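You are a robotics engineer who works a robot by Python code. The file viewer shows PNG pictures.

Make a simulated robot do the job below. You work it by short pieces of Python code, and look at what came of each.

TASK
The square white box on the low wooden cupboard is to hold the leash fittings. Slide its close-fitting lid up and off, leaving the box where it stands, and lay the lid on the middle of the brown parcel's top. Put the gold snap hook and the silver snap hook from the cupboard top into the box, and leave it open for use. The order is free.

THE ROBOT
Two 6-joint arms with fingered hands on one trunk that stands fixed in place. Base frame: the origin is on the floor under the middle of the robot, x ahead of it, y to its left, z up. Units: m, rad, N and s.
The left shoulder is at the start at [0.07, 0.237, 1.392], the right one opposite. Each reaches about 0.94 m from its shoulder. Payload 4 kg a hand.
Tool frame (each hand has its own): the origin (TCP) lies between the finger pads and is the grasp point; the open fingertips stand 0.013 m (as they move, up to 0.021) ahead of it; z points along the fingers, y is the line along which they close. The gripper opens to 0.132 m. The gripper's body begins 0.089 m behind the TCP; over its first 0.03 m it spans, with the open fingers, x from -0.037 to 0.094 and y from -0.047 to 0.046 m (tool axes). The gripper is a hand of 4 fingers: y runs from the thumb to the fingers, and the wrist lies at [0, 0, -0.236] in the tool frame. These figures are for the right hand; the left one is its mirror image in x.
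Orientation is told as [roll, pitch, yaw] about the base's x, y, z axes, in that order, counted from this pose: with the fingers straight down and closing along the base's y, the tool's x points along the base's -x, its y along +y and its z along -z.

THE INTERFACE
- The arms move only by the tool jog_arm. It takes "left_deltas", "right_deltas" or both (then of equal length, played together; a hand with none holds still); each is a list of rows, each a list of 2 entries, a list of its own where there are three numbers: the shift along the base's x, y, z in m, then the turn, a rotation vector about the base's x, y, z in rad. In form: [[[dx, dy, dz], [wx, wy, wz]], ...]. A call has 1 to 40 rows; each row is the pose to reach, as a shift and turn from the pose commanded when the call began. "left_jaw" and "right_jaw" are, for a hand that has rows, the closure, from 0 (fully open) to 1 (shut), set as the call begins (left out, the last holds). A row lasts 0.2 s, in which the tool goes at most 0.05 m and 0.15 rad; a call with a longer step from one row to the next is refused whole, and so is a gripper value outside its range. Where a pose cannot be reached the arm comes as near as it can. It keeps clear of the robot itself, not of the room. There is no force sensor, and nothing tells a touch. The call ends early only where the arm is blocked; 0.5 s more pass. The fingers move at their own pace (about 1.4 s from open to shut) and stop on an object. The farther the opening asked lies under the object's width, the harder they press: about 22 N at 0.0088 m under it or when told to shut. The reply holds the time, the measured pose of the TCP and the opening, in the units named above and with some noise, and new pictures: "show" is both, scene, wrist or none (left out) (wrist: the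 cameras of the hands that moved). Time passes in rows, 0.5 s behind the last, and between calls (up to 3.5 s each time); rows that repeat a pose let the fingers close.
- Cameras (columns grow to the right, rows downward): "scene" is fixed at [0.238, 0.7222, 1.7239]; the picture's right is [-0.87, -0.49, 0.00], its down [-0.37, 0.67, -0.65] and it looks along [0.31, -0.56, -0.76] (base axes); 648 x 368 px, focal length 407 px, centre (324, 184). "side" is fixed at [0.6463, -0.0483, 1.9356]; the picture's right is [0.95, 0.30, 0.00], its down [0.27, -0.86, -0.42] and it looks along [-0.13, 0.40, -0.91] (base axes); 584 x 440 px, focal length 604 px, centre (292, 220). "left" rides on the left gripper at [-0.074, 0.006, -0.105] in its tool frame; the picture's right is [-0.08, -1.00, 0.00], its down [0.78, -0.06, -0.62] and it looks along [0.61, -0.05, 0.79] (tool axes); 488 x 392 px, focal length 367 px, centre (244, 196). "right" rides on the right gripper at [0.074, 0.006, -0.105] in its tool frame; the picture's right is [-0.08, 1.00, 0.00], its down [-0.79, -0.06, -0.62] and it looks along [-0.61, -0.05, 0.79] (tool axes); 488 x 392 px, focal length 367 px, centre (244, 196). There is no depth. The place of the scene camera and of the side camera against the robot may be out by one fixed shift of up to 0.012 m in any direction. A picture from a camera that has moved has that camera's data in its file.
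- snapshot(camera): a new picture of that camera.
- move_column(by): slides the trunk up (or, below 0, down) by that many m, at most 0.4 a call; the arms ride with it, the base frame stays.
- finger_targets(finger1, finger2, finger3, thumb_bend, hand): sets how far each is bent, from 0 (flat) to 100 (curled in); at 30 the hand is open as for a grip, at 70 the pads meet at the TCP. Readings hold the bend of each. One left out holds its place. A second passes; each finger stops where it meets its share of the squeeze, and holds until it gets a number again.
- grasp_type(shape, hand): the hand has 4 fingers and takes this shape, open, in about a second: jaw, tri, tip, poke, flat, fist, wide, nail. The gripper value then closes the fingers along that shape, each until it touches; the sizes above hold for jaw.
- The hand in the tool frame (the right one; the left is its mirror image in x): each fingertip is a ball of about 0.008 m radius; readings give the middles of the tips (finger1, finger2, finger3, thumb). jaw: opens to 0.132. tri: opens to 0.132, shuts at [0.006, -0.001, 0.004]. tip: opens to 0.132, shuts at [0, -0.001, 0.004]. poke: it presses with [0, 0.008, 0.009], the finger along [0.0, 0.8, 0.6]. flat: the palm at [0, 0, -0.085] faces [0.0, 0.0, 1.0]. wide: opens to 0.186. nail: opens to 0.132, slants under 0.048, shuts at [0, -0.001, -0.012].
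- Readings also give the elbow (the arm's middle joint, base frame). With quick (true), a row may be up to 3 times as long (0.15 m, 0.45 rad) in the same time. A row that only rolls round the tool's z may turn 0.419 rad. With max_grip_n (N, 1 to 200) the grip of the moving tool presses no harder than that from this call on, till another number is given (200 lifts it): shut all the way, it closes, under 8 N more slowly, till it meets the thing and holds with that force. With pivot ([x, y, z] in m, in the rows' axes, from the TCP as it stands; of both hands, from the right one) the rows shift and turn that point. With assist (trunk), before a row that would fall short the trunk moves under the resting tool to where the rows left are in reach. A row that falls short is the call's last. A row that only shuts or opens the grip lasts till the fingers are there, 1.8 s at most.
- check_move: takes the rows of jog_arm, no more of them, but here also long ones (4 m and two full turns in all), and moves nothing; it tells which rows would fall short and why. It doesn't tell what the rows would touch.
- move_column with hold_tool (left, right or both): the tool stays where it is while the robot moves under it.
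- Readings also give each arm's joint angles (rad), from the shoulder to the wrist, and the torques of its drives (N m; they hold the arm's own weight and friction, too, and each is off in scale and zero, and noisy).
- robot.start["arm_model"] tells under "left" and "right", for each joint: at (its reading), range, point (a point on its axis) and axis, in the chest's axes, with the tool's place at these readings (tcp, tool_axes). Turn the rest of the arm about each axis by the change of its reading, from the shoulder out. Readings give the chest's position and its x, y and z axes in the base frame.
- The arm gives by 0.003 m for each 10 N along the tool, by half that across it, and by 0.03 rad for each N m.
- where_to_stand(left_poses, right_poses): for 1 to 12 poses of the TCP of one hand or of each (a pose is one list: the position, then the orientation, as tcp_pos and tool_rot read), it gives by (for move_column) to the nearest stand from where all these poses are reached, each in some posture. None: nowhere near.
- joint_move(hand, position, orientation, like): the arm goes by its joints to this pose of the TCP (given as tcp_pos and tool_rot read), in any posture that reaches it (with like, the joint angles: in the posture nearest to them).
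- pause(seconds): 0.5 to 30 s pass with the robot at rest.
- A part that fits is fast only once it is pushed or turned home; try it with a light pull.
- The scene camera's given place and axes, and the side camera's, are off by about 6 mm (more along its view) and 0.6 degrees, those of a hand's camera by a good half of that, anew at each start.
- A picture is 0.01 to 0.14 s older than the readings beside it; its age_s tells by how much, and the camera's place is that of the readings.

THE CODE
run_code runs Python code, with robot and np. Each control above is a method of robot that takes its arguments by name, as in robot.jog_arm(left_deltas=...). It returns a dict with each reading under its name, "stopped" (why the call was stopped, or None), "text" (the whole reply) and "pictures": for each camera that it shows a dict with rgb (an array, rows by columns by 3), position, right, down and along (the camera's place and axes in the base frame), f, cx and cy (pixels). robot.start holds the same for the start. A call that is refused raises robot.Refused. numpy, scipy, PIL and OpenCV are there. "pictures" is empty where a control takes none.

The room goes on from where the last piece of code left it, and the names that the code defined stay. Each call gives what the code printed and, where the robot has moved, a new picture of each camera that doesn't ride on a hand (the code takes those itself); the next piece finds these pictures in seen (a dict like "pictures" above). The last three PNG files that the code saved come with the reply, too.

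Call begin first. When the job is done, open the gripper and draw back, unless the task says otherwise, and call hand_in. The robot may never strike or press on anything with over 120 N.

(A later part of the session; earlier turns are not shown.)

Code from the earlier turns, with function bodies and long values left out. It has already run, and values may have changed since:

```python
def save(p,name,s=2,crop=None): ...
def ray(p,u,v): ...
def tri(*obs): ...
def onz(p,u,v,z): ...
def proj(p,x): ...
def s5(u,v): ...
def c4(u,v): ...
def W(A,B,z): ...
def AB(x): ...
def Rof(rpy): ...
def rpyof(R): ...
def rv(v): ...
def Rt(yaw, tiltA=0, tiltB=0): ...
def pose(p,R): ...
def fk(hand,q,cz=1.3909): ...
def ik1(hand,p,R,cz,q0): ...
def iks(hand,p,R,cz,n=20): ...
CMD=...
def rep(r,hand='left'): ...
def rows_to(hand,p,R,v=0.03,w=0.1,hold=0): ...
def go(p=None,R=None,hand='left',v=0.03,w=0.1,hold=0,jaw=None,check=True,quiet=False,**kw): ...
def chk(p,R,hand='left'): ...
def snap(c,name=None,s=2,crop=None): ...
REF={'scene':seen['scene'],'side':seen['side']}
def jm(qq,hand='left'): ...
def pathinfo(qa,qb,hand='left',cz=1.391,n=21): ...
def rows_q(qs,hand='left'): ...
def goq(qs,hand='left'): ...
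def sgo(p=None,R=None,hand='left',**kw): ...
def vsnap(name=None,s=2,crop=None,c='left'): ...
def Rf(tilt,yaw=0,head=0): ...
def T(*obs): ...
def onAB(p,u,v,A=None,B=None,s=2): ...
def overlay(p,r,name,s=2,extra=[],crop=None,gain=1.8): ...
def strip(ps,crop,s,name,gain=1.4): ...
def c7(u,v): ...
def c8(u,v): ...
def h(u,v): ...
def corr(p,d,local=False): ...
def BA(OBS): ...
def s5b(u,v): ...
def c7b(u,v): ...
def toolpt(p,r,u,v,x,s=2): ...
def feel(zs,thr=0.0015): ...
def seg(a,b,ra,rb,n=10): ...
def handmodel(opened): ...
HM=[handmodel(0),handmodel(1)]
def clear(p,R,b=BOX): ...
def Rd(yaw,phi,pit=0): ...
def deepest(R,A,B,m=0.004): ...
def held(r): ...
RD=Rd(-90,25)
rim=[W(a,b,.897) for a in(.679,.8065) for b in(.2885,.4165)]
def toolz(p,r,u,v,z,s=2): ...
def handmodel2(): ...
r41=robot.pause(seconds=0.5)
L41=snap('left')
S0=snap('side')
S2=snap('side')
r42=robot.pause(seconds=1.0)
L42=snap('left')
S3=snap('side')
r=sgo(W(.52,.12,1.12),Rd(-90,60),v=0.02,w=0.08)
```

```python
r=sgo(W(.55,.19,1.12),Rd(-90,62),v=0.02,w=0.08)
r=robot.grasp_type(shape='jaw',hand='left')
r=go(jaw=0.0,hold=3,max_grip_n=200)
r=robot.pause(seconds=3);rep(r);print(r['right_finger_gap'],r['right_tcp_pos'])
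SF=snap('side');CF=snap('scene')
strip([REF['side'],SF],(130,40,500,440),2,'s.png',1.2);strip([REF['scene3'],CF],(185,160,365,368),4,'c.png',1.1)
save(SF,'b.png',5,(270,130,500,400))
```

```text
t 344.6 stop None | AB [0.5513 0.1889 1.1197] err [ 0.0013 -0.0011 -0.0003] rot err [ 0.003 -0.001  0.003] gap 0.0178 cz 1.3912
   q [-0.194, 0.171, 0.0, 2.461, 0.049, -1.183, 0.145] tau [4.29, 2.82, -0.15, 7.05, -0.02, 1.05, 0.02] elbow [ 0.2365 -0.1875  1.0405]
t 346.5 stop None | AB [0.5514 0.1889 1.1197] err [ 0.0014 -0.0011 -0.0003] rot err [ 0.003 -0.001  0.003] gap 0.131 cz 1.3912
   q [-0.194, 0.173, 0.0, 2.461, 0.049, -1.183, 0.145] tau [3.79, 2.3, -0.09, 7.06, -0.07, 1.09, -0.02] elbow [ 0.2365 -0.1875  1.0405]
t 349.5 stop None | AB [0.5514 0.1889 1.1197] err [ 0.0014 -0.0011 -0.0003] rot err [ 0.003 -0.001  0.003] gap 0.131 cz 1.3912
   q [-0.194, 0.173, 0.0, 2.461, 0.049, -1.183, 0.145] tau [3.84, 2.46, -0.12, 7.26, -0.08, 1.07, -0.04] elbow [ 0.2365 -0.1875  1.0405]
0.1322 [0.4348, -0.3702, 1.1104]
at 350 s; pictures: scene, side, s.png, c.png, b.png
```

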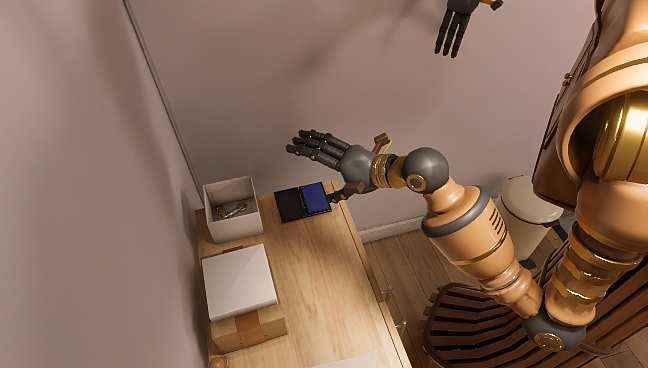

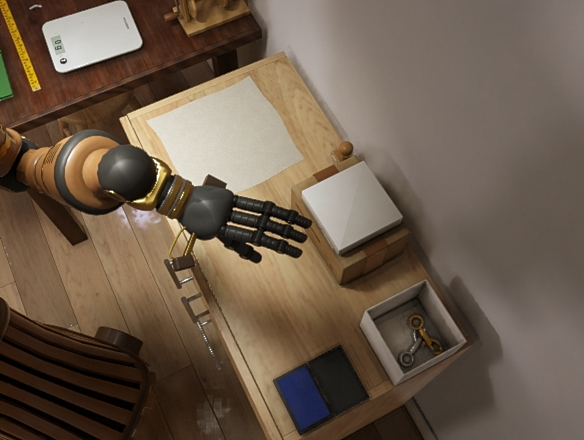

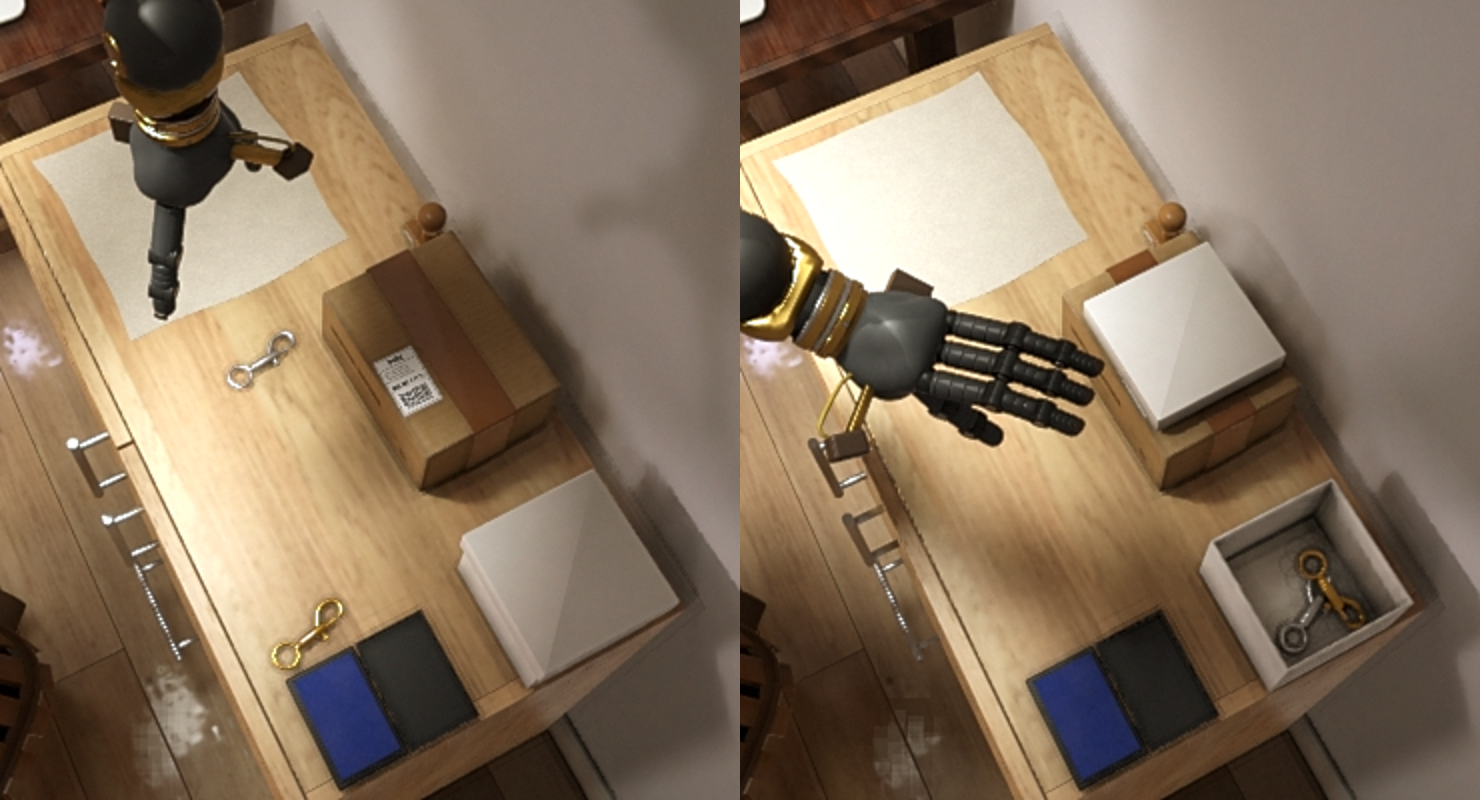

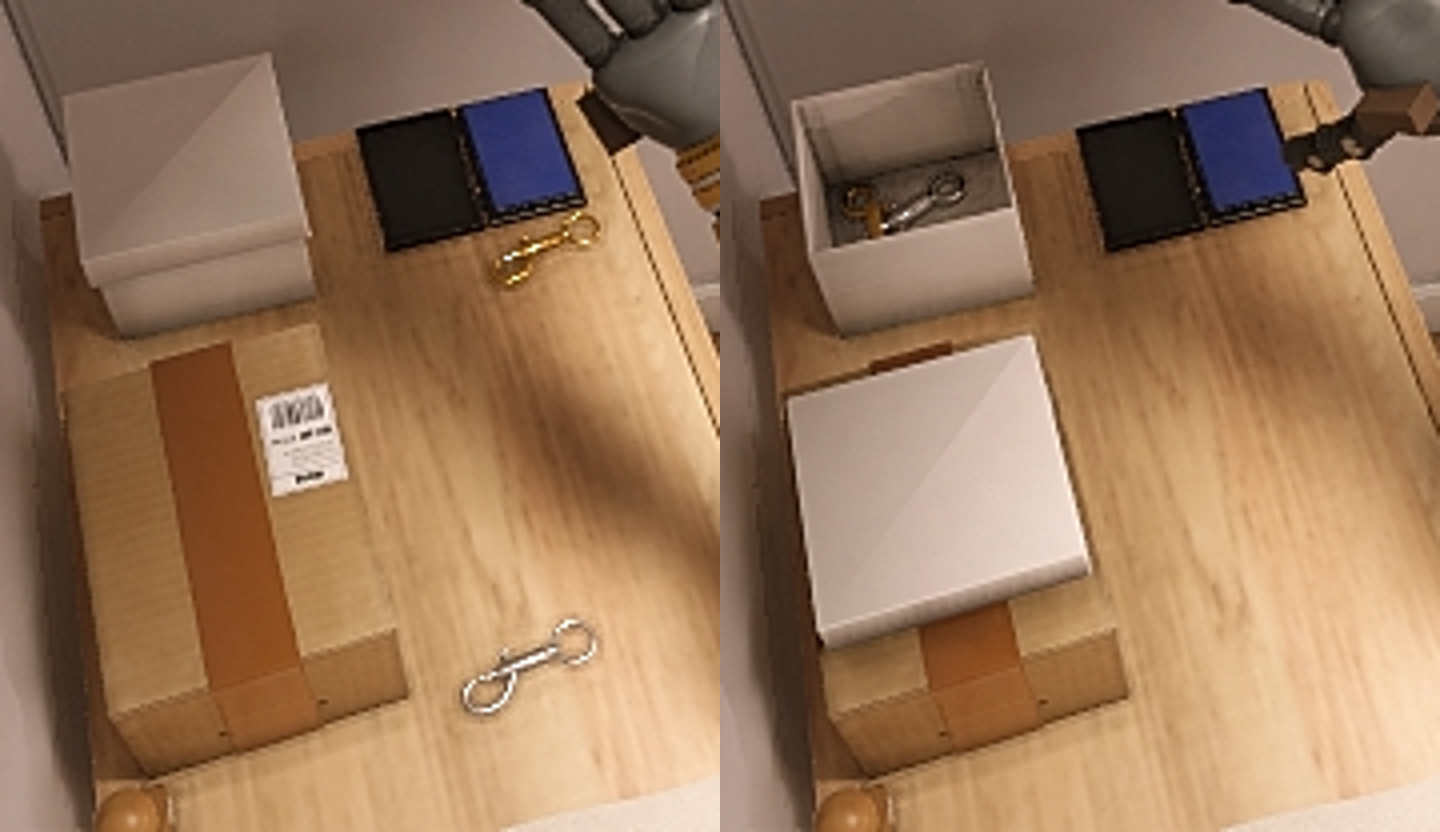

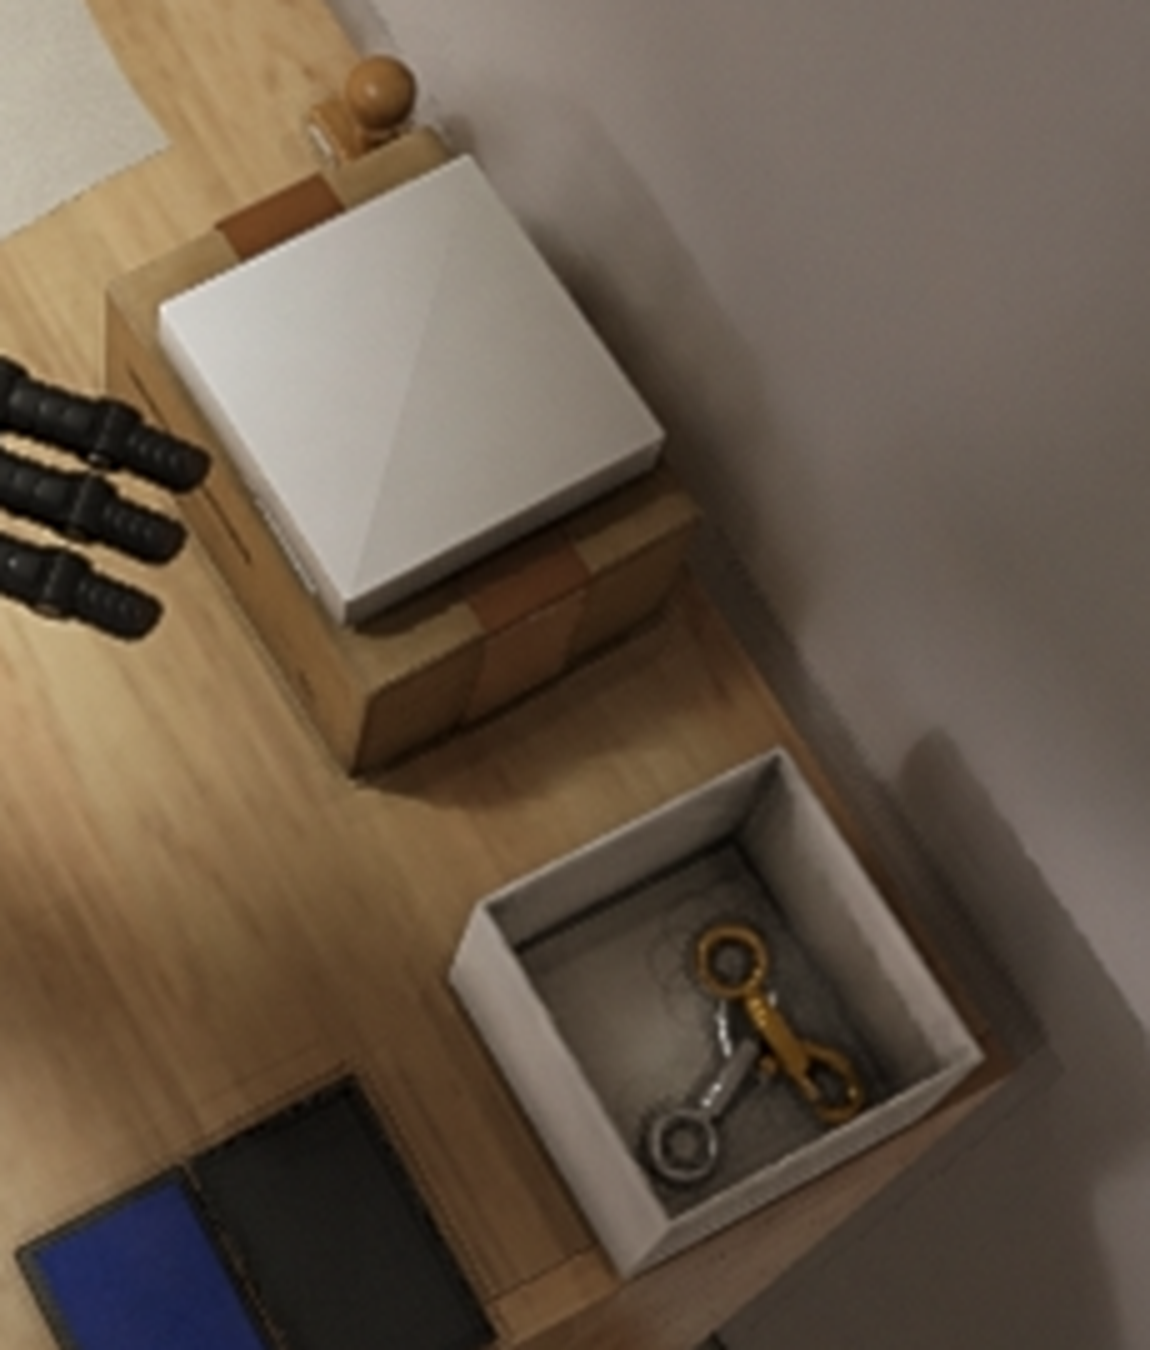

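Request:
hand_in()

```text
Handed in.
```

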